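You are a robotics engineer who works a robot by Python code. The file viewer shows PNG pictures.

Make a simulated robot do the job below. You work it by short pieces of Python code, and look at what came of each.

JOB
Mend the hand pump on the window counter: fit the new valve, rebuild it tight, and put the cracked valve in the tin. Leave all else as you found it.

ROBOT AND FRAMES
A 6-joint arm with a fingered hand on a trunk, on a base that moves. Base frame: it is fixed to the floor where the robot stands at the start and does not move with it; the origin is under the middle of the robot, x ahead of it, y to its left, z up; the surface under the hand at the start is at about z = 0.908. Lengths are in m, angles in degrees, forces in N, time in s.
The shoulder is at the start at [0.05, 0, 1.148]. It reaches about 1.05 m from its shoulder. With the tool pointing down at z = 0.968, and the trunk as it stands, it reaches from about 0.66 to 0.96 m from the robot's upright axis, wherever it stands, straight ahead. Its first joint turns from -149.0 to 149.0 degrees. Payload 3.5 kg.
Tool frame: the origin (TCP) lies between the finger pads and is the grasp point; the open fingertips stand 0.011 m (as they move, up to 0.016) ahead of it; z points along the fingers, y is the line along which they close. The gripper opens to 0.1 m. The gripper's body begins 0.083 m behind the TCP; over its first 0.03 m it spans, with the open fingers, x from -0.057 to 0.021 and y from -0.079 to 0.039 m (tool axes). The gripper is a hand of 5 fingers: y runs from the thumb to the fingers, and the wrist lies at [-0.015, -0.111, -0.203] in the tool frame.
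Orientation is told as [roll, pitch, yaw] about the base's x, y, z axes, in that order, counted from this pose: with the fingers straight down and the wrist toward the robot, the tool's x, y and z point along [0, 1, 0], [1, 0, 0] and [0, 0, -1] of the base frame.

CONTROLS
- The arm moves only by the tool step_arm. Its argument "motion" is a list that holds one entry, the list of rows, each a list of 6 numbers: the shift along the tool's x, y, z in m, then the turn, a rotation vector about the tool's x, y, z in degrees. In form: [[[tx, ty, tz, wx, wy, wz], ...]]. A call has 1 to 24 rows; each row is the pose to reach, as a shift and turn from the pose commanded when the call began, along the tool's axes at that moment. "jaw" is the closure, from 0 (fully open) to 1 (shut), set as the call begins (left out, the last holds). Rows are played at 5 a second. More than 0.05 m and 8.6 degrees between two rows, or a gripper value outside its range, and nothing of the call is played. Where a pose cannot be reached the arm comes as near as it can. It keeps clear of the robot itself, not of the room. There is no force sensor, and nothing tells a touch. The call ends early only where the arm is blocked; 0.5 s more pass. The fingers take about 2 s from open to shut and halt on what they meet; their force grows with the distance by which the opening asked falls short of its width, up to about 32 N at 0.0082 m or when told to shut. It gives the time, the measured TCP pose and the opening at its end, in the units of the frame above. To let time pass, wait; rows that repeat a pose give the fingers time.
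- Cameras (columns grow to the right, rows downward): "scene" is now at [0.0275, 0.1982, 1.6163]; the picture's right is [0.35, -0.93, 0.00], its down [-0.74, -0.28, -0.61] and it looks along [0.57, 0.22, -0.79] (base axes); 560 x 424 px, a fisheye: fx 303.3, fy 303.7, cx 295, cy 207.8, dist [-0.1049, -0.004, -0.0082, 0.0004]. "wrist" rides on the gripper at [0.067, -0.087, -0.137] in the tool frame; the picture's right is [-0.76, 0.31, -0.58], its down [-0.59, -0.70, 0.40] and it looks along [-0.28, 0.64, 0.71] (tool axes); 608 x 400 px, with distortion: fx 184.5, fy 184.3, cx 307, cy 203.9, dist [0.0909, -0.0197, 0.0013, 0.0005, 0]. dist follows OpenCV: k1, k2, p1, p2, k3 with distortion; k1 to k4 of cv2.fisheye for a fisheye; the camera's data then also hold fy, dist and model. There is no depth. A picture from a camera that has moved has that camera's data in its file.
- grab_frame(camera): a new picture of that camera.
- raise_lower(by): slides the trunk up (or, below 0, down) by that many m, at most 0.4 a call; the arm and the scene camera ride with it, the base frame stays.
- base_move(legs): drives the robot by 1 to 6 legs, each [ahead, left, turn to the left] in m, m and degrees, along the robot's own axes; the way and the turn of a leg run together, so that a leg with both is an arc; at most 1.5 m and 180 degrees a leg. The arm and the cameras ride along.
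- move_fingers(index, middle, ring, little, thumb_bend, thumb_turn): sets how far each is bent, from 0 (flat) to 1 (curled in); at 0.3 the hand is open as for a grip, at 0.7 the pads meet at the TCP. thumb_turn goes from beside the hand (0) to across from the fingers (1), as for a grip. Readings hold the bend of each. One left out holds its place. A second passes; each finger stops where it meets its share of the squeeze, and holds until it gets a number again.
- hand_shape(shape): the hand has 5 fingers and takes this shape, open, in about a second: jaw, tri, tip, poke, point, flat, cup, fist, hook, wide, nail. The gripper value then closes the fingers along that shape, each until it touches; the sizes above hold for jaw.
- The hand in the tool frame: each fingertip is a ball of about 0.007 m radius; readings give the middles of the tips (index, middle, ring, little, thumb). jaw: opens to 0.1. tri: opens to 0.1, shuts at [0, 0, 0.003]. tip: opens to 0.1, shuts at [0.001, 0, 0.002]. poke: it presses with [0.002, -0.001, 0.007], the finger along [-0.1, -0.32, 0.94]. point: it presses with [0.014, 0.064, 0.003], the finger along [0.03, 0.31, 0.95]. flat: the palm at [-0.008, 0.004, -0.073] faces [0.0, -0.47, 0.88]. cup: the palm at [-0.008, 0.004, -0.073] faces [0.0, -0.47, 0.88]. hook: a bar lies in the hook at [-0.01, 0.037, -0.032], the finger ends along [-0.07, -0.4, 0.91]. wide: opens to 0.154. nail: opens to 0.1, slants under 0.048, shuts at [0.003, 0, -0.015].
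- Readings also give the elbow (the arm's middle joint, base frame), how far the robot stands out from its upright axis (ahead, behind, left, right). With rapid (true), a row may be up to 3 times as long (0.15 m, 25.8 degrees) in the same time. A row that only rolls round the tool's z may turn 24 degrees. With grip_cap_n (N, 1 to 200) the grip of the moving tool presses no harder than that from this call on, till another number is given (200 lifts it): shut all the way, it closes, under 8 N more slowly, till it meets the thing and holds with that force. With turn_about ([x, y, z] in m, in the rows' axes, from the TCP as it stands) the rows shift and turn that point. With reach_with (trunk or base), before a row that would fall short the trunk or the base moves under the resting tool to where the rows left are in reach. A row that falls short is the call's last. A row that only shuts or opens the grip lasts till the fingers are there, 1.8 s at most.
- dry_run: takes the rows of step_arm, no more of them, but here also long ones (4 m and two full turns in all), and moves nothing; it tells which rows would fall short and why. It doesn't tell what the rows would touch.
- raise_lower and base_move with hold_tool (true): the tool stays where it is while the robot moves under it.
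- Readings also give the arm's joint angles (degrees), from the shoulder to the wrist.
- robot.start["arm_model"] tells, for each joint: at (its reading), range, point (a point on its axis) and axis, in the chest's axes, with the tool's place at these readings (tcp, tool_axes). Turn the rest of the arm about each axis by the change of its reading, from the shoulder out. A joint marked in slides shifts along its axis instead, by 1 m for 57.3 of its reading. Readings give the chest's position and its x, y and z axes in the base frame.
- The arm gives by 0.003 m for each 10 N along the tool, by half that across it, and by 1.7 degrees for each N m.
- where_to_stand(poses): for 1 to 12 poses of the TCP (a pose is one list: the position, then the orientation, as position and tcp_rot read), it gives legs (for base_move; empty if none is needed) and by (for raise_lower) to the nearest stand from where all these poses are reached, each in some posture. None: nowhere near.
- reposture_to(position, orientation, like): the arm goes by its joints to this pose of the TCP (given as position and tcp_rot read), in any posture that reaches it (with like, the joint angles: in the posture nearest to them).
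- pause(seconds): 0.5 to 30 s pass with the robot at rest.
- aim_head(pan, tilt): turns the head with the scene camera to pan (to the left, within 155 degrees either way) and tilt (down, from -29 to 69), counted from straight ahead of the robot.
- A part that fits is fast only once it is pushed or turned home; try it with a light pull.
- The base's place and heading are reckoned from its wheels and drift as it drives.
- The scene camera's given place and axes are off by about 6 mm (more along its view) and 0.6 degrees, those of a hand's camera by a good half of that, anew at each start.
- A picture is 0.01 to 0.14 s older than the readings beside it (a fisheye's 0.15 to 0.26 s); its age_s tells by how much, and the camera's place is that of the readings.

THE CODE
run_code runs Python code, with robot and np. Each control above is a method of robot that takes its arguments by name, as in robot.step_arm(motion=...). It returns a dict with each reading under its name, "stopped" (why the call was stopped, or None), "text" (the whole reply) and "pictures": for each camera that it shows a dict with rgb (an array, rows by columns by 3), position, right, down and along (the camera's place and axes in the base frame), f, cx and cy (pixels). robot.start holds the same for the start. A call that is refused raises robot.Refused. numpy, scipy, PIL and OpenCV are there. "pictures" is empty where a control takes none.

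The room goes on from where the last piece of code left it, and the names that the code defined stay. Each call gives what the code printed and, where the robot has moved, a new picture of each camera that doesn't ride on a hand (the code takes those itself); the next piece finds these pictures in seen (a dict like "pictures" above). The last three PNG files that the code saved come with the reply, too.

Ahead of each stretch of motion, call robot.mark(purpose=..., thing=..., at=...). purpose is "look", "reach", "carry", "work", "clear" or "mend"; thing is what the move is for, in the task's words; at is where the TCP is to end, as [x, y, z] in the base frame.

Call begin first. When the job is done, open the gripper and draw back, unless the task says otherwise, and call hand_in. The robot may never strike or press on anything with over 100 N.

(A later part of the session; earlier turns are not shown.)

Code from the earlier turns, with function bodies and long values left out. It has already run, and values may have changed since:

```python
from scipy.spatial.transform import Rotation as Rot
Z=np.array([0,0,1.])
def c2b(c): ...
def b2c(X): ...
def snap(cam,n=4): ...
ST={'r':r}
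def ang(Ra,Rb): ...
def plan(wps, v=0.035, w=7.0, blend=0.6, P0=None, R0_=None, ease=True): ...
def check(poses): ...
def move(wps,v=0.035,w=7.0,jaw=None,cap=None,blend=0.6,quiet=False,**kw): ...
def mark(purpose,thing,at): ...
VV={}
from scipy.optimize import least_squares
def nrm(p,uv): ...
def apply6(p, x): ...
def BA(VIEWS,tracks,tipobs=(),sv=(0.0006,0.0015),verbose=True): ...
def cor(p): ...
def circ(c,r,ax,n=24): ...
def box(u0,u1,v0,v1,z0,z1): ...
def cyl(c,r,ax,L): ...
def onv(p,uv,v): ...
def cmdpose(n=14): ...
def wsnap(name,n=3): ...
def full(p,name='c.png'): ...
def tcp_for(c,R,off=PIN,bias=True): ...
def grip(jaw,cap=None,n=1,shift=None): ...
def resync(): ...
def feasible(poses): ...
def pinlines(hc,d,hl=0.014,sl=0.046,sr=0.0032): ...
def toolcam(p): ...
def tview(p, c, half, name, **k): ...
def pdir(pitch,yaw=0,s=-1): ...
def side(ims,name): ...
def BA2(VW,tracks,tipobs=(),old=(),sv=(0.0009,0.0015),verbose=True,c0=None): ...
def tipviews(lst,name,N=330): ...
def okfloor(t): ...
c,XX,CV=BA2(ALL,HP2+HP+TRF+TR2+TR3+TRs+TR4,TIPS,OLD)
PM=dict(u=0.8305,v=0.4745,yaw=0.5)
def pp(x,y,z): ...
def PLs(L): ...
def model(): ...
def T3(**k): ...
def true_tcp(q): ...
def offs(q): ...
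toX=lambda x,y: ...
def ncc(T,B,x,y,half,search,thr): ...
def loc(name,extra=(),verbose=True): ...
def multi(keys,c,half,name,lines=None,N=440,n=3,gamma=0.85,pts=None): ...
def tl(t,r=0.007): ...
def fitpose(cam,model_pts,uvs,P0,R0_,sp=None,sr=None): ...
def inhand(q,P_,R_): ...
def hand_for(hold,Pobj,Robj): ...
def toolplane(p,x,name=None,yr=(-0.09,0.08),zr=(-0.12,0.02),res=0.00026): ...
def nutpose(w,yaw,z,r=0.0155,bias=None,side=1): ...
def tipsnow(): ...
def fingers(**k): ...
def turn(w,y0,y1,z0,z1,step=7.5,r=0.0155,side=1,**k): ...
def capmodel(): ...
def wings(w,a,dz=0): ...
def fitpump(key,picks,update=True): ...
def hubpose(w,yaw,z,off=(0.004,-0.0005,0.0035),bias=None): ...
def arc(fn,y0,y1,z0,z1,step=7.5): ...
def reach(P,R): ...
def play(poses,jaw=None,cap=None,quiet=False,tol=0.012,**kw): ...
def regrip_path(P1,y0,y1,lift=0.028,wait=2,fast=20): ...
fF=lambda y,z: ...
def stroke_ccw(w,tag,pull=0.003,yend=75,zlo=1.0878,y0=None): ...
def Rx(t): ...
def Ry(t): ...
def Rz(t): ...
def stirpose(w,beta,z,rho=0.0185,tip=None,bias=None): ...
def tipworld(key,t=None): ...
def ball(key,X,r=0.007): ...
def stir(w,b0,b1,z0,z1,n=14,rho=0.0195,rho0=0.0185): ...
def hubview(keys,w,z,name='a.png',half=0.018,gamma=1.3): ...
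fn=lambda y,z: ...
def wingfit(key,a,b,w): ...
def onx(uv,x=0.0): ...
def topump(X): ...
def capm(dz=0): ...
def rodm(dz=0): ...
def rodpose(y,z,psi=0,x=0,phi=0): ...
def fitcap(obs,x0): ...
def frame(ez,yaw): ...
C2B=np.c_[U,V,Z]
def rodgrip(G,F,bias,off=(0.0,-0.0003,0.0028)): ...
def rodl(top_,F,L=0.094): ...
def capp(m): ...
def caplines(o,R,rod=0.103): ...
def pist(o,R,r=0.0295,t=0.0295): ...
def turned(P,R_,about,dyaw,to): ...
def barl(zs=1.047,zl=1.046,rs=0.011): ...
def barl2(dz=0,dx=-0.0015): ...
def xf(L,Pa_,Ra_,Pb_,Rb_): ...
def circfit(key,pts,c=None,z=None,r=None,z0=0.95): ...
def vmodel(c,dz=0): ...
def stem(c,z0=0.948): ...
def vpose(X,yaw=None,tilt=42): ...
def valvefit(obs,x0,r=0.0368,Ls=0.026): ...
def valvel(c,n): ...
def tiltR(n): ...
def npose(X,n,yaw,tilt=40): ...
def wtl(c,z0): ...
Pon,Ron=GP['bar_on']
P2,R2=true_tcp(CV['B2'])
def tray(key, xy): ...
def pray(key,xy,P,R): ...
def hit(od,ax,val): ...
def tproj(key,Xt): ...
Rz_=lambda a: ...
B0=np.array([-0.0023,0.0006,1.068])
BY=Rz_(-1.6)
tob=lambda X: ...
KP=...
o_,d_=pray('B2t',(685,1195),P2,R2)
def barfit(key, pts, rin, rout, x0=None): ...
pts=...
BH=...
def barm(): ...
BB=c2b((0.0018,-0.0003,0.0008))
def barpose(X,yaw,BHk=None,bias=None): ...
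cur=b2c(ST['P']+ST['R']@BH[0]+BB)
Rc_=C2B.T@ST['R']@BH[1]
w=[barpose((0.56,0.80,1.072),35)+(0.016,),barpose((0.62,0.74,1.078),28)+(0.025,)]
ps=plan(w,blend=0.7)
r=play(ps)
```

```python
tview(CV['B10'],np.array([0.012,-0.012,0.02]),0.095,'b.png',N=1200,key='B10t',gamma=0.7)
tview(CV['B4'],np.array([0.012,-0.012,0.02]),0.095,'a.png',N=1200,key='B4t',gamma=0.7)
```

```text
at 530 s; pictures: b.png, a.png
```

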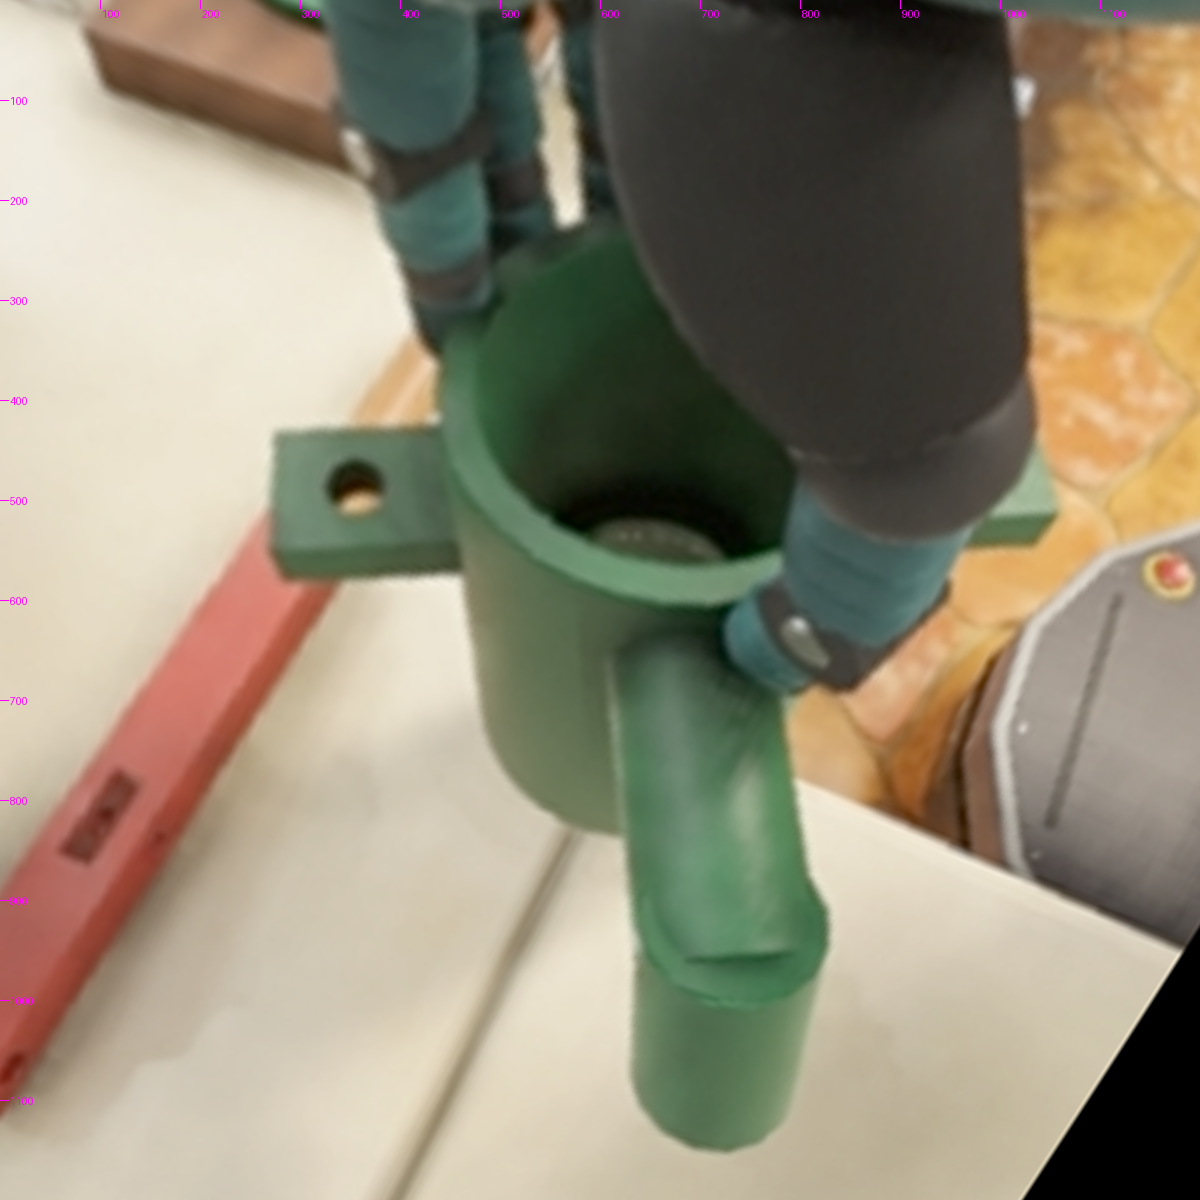

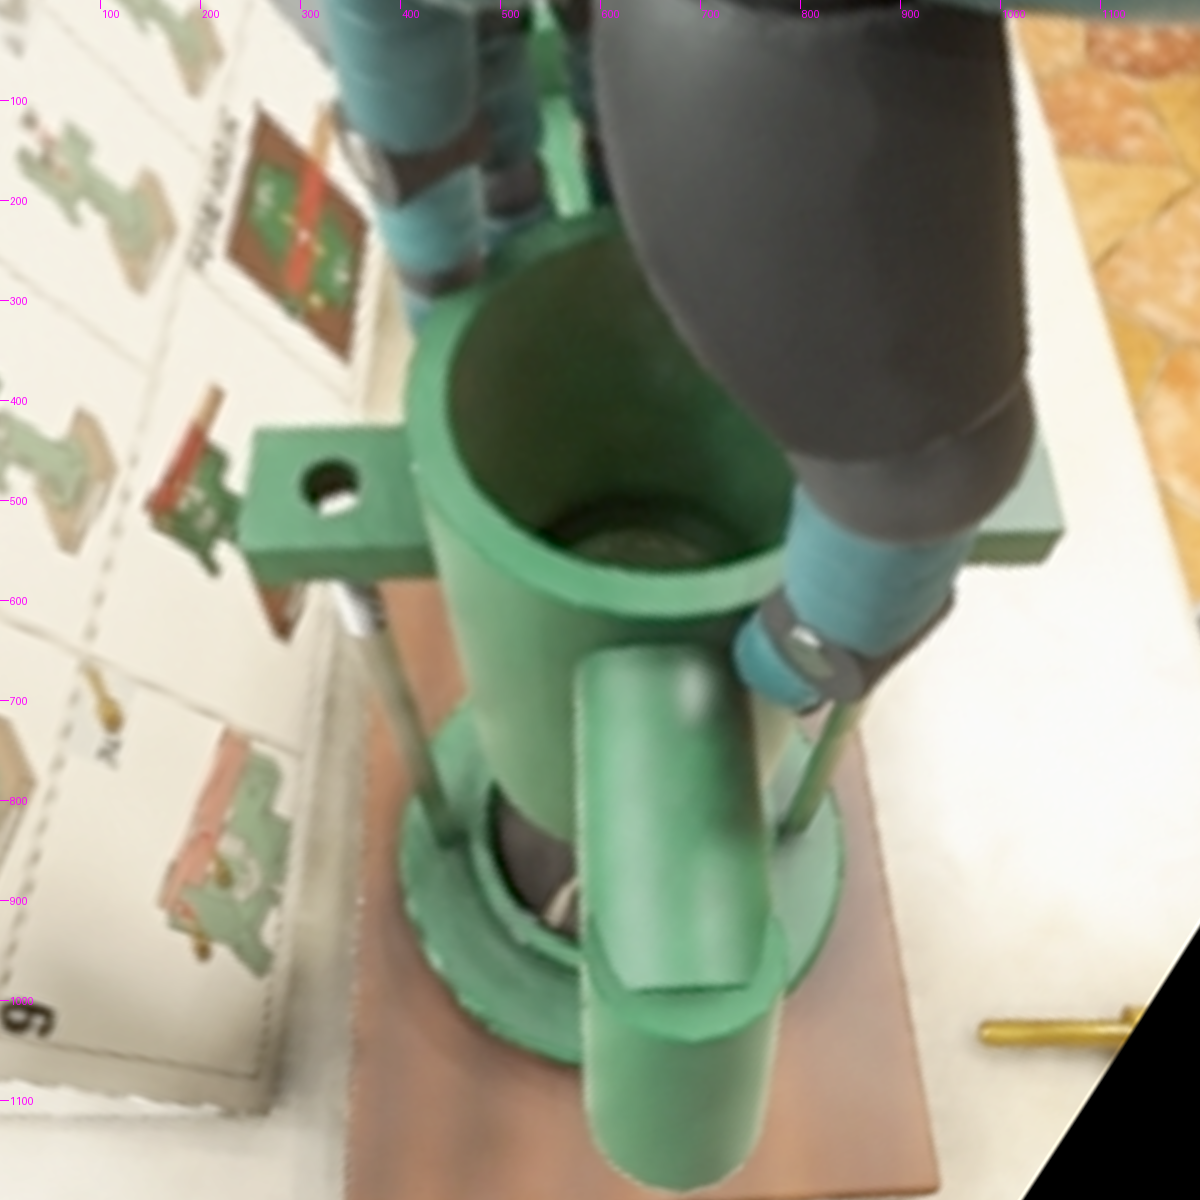

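```python
BH4=barfit('B4t',{'a':(255,429),'b':(238,548),'c':(256,583),'d':(1065,530),'e':(1045,563),'h':(330,484),'s1':(627,988),'s2':(749,985),'nt':(695,1040),'nb':(682,1191)},[(447,395),(462,460),(520,525),(590,560),(680,573),(760,560),(480,315),(540,265),(605,237)],[(407,395),(425,485),(490,560),(580,602),(680,615),(590,211)])
BH10=barfit('B10t',{'a':(277,433),'b':(269,549),'c':(285,581),'d':(1056,512),'e':(1036,545),'h':(356,484),'s1':(686,960),'s2':(797,952),'nt':(744,1005),'nb':(716,1151)},[(476,390),(488,450),(535,510),(605,550),(690,565),(765,552),(498,320),(555,268),(622,238)],[(441,395),(458,480),(527,552),(607,592),(697,605),(600,218)])
print(BH4[0],BH[0],BH10[0])
```

```text
shift mm [ 0.3 -0.7  1.7] rot [-0.9 -0.7  0.4] rms 0.64 sd [0.12 0.14 0.23 0.25 0.21 0.1 ]
shift mm [-5.6  0.9  7.2] rot [-2.9  0.3 -2.5] rms 0.85 sd [0.13 0.16 0.25 0.28 0.21 0.11]
[-0.0058 -0.0017 -0.0092] [-0.0105 -0.0004 -0.0047] [-0.0117 -0.0001 -0.0037]
at 530 s; pictures: none, as the robot has not moved
```

```python
BH=(BH10[0]+np.array([-0.0007,0,0.0006]),BH10[1])
BXY=np.array([0.664,0.70])
w=[barpose((0.655,0.707,1.062),24)+(0.022,),barpose((*BXY,1.034),22)+(0.014,),barpose((*BXY,1.0245),22)+(0.006,)]
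mark('mend','pump barrel, creeping in the grip',w[-1][0])
ps=plan(w,blend=0.6);print(check(ps));r=play(ps);print(r['fingertips'])
CV['B11']=wsnap('B11',2)
r=play([(ST['P'],ST['R'])]*2,jaw=0.12,quiet=True);print(r['fingertips'])
snap('wrist',1);wsnap('B12');q=loc('B12');CV.setdefault('B12',q)
Lt=[[BH[0]+BH[1]@np.array(x_) for x_ in l] for l in barm()]
tview(q,np.array([0.012,-0.012,0.02]),0.095,'b.png',N=1200,key='B12t',gamma=0.7)
tview(CV['B11'],np.array([0.012,-0.012,0.02]),0.095,'a.png',N=600,key='B11t',gamma=0.7,lines=Lt)
```

```text
rows 8; pan -52..-47 lift 92..97 slide 9.0..9.5 r4 -34..-33 pitch -91..-88 r6 79..83
t 532.7 tcp(c) [0.6706 0.7117 1.0199] err mm [ 1.1  1.5 -0.6] rot err [ 0.1 -0.1 -0. ] gap 0.0596 stop None q [-47.5, 92.2, 0.0, 9.5, -33.5, -88.3, 83.3] chestz 1.2046
[[0.0062, 0.0367, 0.0047], [-0.0105, 0.0416, 0.0034], [-0.0276, 0.0392, 0.0016], [-0.043, 0.0365, -0.0131], [0.0001, -0.038, 0.0043]]
B11 cam-cmd mm [1.9 0.5 2. ] deg [ 0.08 -0.29  0.18]
[[0.0063, 0.0506, 0.0015], [-0.0102, 0.0512, 0.0041], [-0.0266, 0.0511, 0.001], [-0.0429, 0.0495, -0.0184], [0.0004, -0.0518, 0.0033]]
B12 cam-cmd mm [1.5 1.2 1. ] deg [ 0.23 -0.1   0.08]
B12 n 314 med px 0.11 true-cmd mm [1.7 0.1 1.5] deg [ 0.11 -0.03  0.03]
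at 535 s; pictures: scene, b.png, a.png
```

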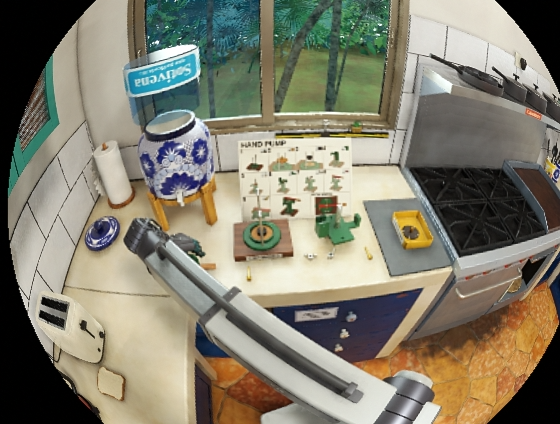

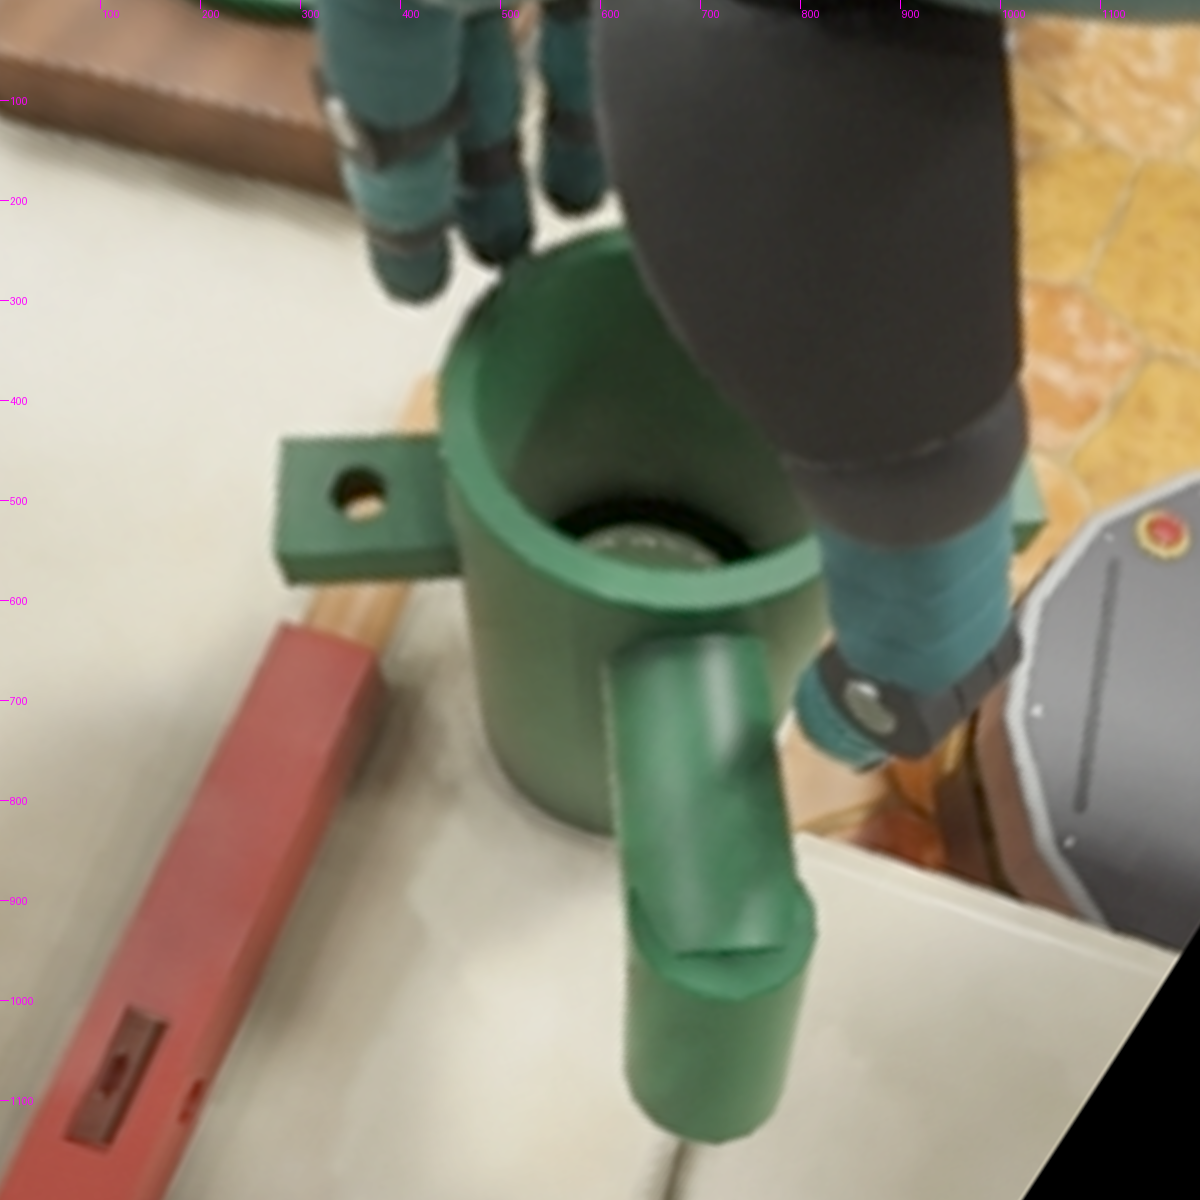

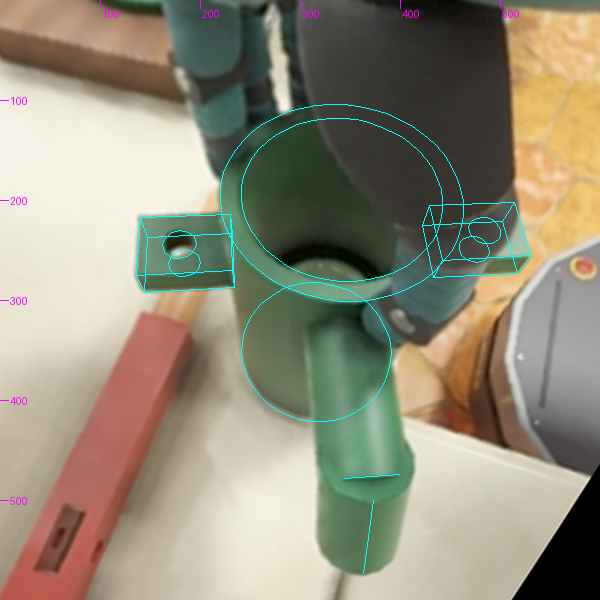

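```python
BH12=barfit('B12t',{'a':(283,440),'b':(275,553),'c':(290,584),'d':(1047,519),'h':(360,491),'s1':(675,953),'s2':(784,947),'nt':(730,998),'nb':(710,1143)},[(477,400),(489,455),(535,517),(605,555),(690,571),(770,558),(815,535),(495,335),(555,272),(622,243)],[(440,395),(458,485),(527,560),(607,597),(697,610),(800,588),(470,318),(530,256),(610,226)])
P_,R_=true_tcp(CV['B12']);Xb=b2c(P_+R_@BH12[0]);Rb_=C2B.T@R_@BH12[1];yb=np.degrees(np.arctan2(Rb_[1,0],Rb_[0,0]));print(BH12[0],Xb,yb,Rb_[:,2])
BH2=(R2.T@(c2b(pp(*B0))-P2),R2.T@C2B@Rz_(PM['yaw'])@BY);print(BH2[0])
Pg,Rg=barpose(Xb,yb,(np.array([-0.0052,-0.001,-0.0125]),BH2[1]),bias=c2b((0.0017,0.0001,0.0012)))
print(b2c(Pg-ST['P']),ang(Rg,ST['R']))
```

```text
shift mm [-6.   2.5 10.9] rot [-2.7 -0.4 -2. ] rms 1.02 sd [0.13 0.16 0.28 0.28 0.25 0.12]
[-0.0121  0.0015 -0.0001] [0.6651 0.6997 1.0221] 21.55815244091692 [0.0085 0.0063 0.9999]
[-0.0061 -0.001  -0.0109]
[-0.0024 -0.0069 -0.0121] 3.565403356565925
at 535 s; pictures: none, as the robot has not moved
```

```python
mark('reach','pump barrel',Pg)
move([(Pg,Rg,0.007)],jaw=0.07,quiet=True)
r=play([(Pg,Rg)]*2,jaw=0.56,cap=200);print(r['fingertips'],r['bend'])
mark('carry','pump barrel, onto the studs',Pon)
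r=play([(Pg+Z*d,Rg) for d in (0.003,0.009,0.018,0.028,0.034)]);print(r['fingertips'],r['bend'])
snap('wrist',1);wsnap('B13');q=loc('B13');CV.setdefault('B13',q)
tview(q,np.array([0.012,-0.012,0.02]),0.095,'b.png',N=1200,key='B13t',gamma=0.7)
```

```text
t 538.0 tcp(c) [0.6664 0.7046 1.0088] err mm [-0.7  1.2  0.4] rot err [ 0.5  0.4 -0.1] gap 0.0585 stop None q [-47.9, 90.7, 0.0, 8.8, -35.7, -85.7, 83.3] chestz 1.2059
[[0.0061, 0.0377, 0.004], [-0.0111, 0.0406, 0.0044], [-0.028, 0.0339, 0.0002], [-0.0417, 0.0342, -0.0135], [0.0002, -0.0419, 0.0035]] [0.45, 0.44, 0.49, 0.5, 0.46, 0.99]
t 539.4 tcp(c) [0.6695 0.703  1.0429] err mm [ 2.3 -0.4  0.5] rot err [-0.  -0.2 -0.4] gap 0.0568 stop None q [-48.0, 93.7, 0.0, 8.9, -36.3, -88.2, 81.6] chestz 1.2046
[[0.0061, 0.0377, 0.004], [-0.0132, 0.0396, 0.0039], [-0.028, 0.0339, 0.0002], [-0.0417, 0.0342, -0.0135], [0.0015, -0.0416, 0.004]] [0.46, 0.44, 0.49, 0.5, 0.47, 0.99]
B13 cam-cmd mm [2.6 0.3 1.5] deg [-0.05 -0.25 -0.21]
B13 n 338 med px 0.12 true-cmd mm [ 2.7 -0.5  1.4] deg [-0.15 -0.17 -0.28]
at 539 s; pictures: scene, b.png
```

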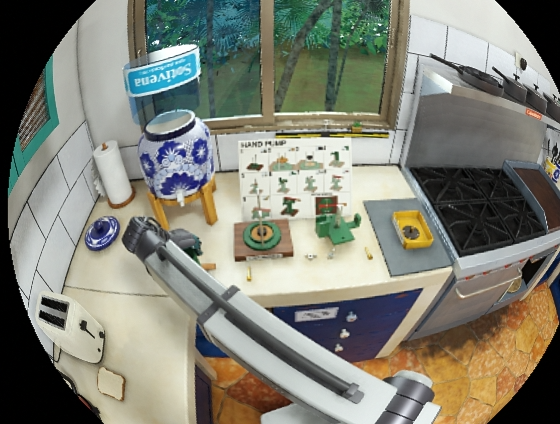

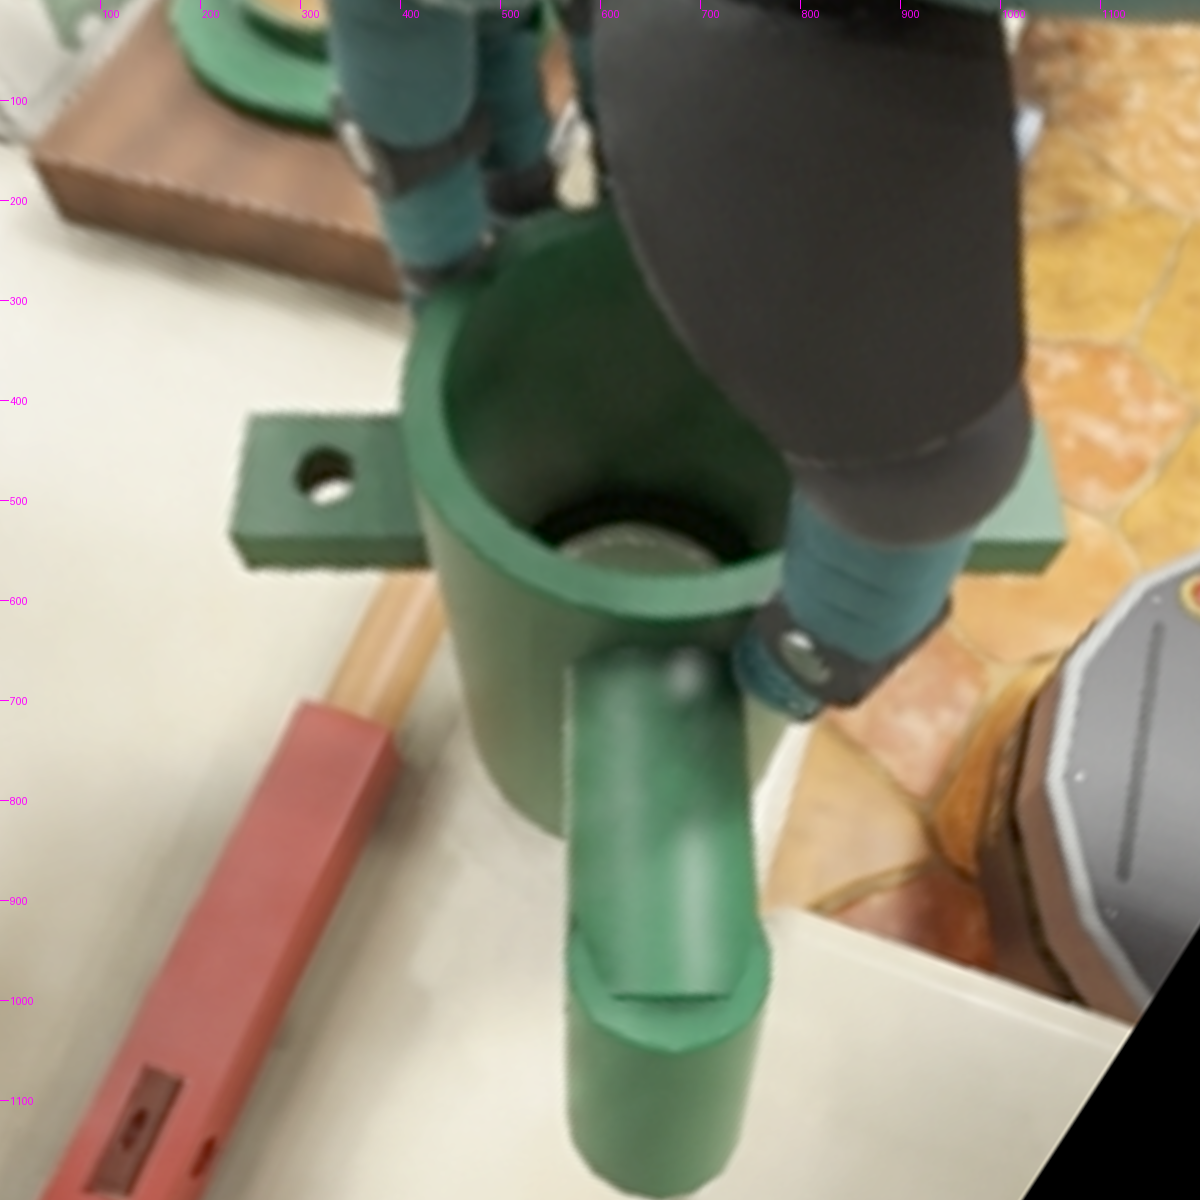

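```python
BH=barfit('B13t',{'a':(249,415),'b':(230,533),'c':(249,570),'d':(1067,540),'e':(1046,573),'h':(324,474),'s1':(613,998),'s2':(734,996),'nt':(676,1051),'nb':(660,1198)},[(443,390),(458,460),(515,525),(585,562),(675,577),(755,565),(476,312),(540,258),(605,230)],[(402,390),(420,480),(487,560),(575,604),(675,619),(590,205)])
print(BH[0])
SC=np.array([0.8389,0.4730]);SY=1.65
BB=c2b((0.0016,-0.0004,0.0009))
w=[barpose((0.68,0.68,1.10),19)+(0.026,),barpose((0.76,0.585,1.14),9)+(0.032,),barpose((0.836,0.537,1.143),2.5)+(0.028,),barpose((*(SC+[0,0.003]),1.142),SY)+(0.018,),barpose((*SC,1.138),SY)+(0.006,)]
ps=plan(w,blend=0.7);print(check(ps));r=play(ps);print(r['fingertips'])
snap('wrist',1);wsnap('B14');q=loc('B14');P_,R_=true_tcp(q)
def studl(P_,R_,pts=((0.7864,0.4715),(0.8909,0.4744))):
    return [[(c2b(x_)-P_)@R_ for x_ in circ((*s_,z),0.004,(0,0,1))] for s_ in pts for z in (1.0965,1.075,0.9405)]
Lt=[[BH[0]+BH[1]@np.array(x_) for x_ in l] for l in barm()]
tview(q,np.array([0.012,-0.012,0.02]),0.095,'b.png',N=1200,key='B14t',gamma=0.7,lines=Lt+studl(P_,R_))
for s_ in (1,-1): print(b2c(P_+R_@(BH[0]+BH[1]@np.array([s_*0.0522,0,-0.036]))))
```

```text
shift mm [ 1.2 -2.1 -0.5] rot [-2.1 -0.5  1.7] rms 0.65 sd [0.12 0.14 0.23 0.25 0.21 0.1 ]
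[-0.0049 -0.0031 -0.0115]
rows 15; pan -47..-23 lift 95..101 slide 8.8..13.1 r4 -36..-33 pitch -93..-89 r6 72..81
t 543.5 tcp(c) [0.8438 0.4756 1.124 ] err mm [ 1.   1.3 -1.5] rot err [0.1 0.  0.1] gap 0.0566 stop None q [-23.1, 100.6, 0.0, 12.1, -33.0, -90.0, 72.2] chestz 1.2063
[[0.0073, 0.0382, 0.0033], [-0.0106, 0.0402, 0.0039], [-0.0265, 0.035, 0.0011], [-0.0417, 0.0342, -0.0135], [-0.0011, -0.0404, 0.0051]]
B14 cam-cmd mm [2.5 0.9 0.3] deg [-0.   -0.03  0.17]
B14 n 341 med px 0.13 true-cmd mm [ 2.   0.3 -0.3] deg [-0.13  0.    0.09]
[0.8915 0.4752 1.1008]
[0.7872 0.4721 1.1008]
at 543 s; pictures: scene, b.png
```

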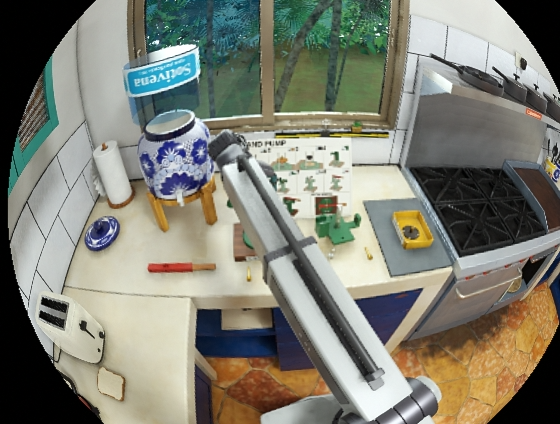

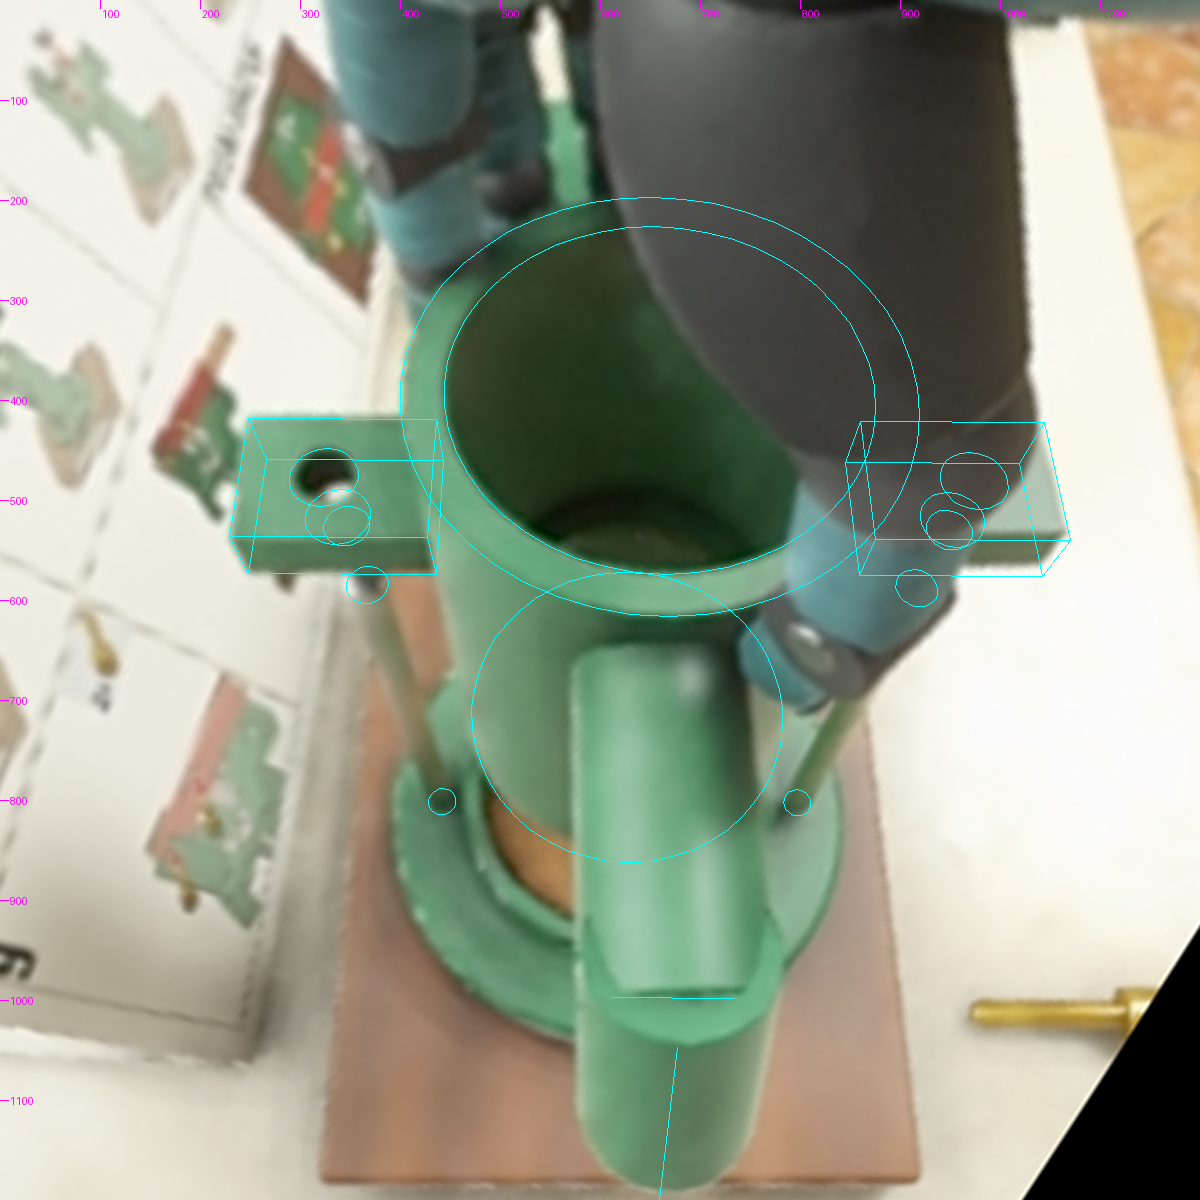

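```python
BH=barfit('B14t',{'a':(251,415),'b':(232,534),'c':(250,571),'d':(1066,532),'e':(1045,565),'h':(326,475),'s1':(625,992),'s2':(746,989),'nt':(690,1044),'nb':(673,1191)},[(445,390),(460,460),(517,524),(587,560),(677,574),(757,562),(478,312),(541,258),(605,230)],[(405,390),(423,480),(490,559),(577,602),(677,616),(590,205)])
hs=[b2c(P_+R_@(BH[0]+BH[1]@np.array([s_*0.0522,0,-0.036]))) for s_ in (1,-1)];print(hs,(C2B.T@R_@BH[1])[:,2])
BB=c2b((0.0019,0.0,0.0))
Pa,Ra=barpose((*SC,1.136),SY);print(b2c(Pa-ST['P']),ang(Ra,ST['R']))
r=play([(Pa-Z*d,Ra) for d in (0,0.003,0.007,0.012,0.017,0.020)]);print(r['fingertips'])
wsnap('B15',2);q=loc('B15');P_,R_=true_tcp(q)
Lt=[[BH[0]+BH[1]@np.array(x_) for x_ in l] for l in barm()]
tview(q,np.array([0.012,-0.012,0.02]),0.095,'b.png',N=1200,key='B15t',gamma=0.7,lines=Lt+studl(P_,R_))
```

```text
shift mm [ 0.4 -1.7 -0.1] rot [-2.4 -0.5  0.8] rms 0.7 sd [0.12 0.15 0.23 0.26 0.21 0.1 ]
[array([0.8913, 0.4752, 1.1006]), array([0.787 , 0.4704, 1.1002])] [-0.004   0.0058  1.    ]
[ 0.      0.0003 -0.0006] 0.9559344178313415
t 544.9 tcp(c) [0.8441 0.4763 1.1055] err mm [1.2 1.7 0.6] rot err [ 0.1  0.2 -0.1] gap 0.0564 stop None q [-23.1, 99.0, 0.0, 12.0, -32.8, -89.5, 73.8] chestz 1.2063
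[[0.0073, 0.0382, 0.0033], [-0.0106, 0.0402, 0.0039], [-0.0265, 0.035, 0.0011], [-0.0417, 0.0342, -0.0135], [-0.0011, -0.0404, 0.0051]]
B15 cam-cmd mm [ 0.6  0.1 -0.3] deg [-0.04  0.12  0.08]
B15 n 337 med px 0.14 true-cmd mm [1.3 0.1 1. ] deg [-0.1   0.13 -0.01]
at 545 s; pictures: scene, b.png
```

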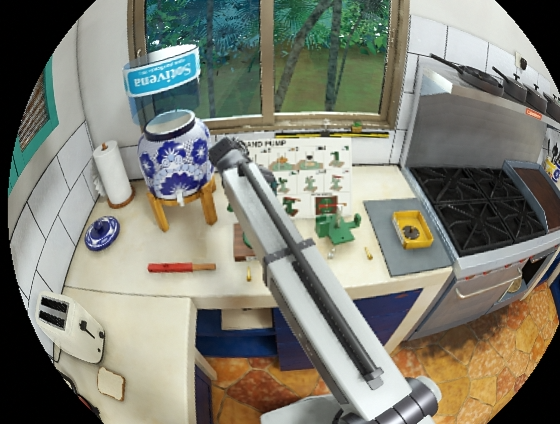

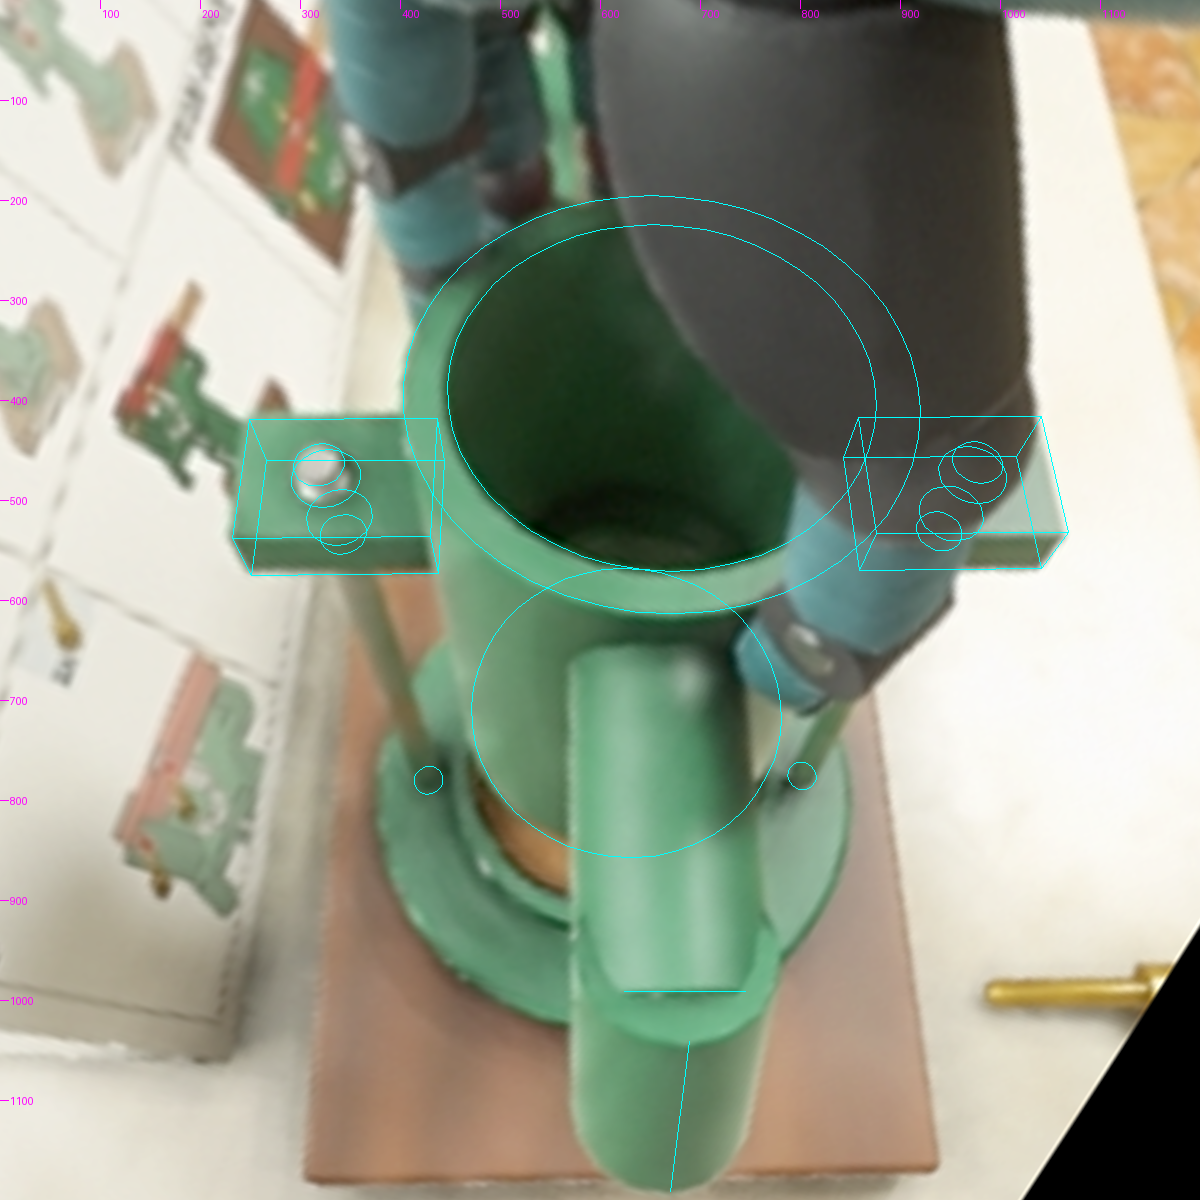

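```python
Pa2,Ra=barpose((*(SC+[0.0003,-0.0003]),1.0675),SY,bias=c2b((0.0014,0.0,0.0008)))
r=move([(Pa2+Z*0.012,Ra,0.011),(Pa2,Ra,0.004)]);print(r['fingertips'])
wsnap('B16',2);q=loc('B16');P_,R_=true_tcp(q)
Lseat=[[(c2b(np.r_[SC,1.068]+Rz_(SY)@np.array(x_))-P_)@R_ for x_ in l] for l in barm()]
tview(q,np.array([0.012,-0.012,0.02]),0.095,'b.png',N=1200,key='B16t',gamma=0.7,lines=Lseat+studl(P_,R_))
```

```text
t 546.7 tcp(c) [0.8436 0.4757 1.0566] err mm [-0.1  1.4  1. ] rot err [ 0.2  0.2 -0.1] gap 0.0564 stop None q [-23.0, 95.0, 0.0, 11.7, -32.7, -86.0, 75.8] chestz 1.2064
[[0.0073, 0.0382, 0.0033], [-0.0106, 0.0402, 0.0039], [-0.0265, 0.035, 0.0011], [-0.0417, 0.0342, -0.0135], [-0.0011, -0.0404, 0.0051]]
B16 cam-cmd mm [1.5 0.9 2.1] deg [0.19 0.15 0.16]
B16 n 305 med px 0.13 true-cmd mm [1.2 0.1 1.7] deg [0.05 0.24 0.03]
at 547 s; pictures: scene, b.png
```

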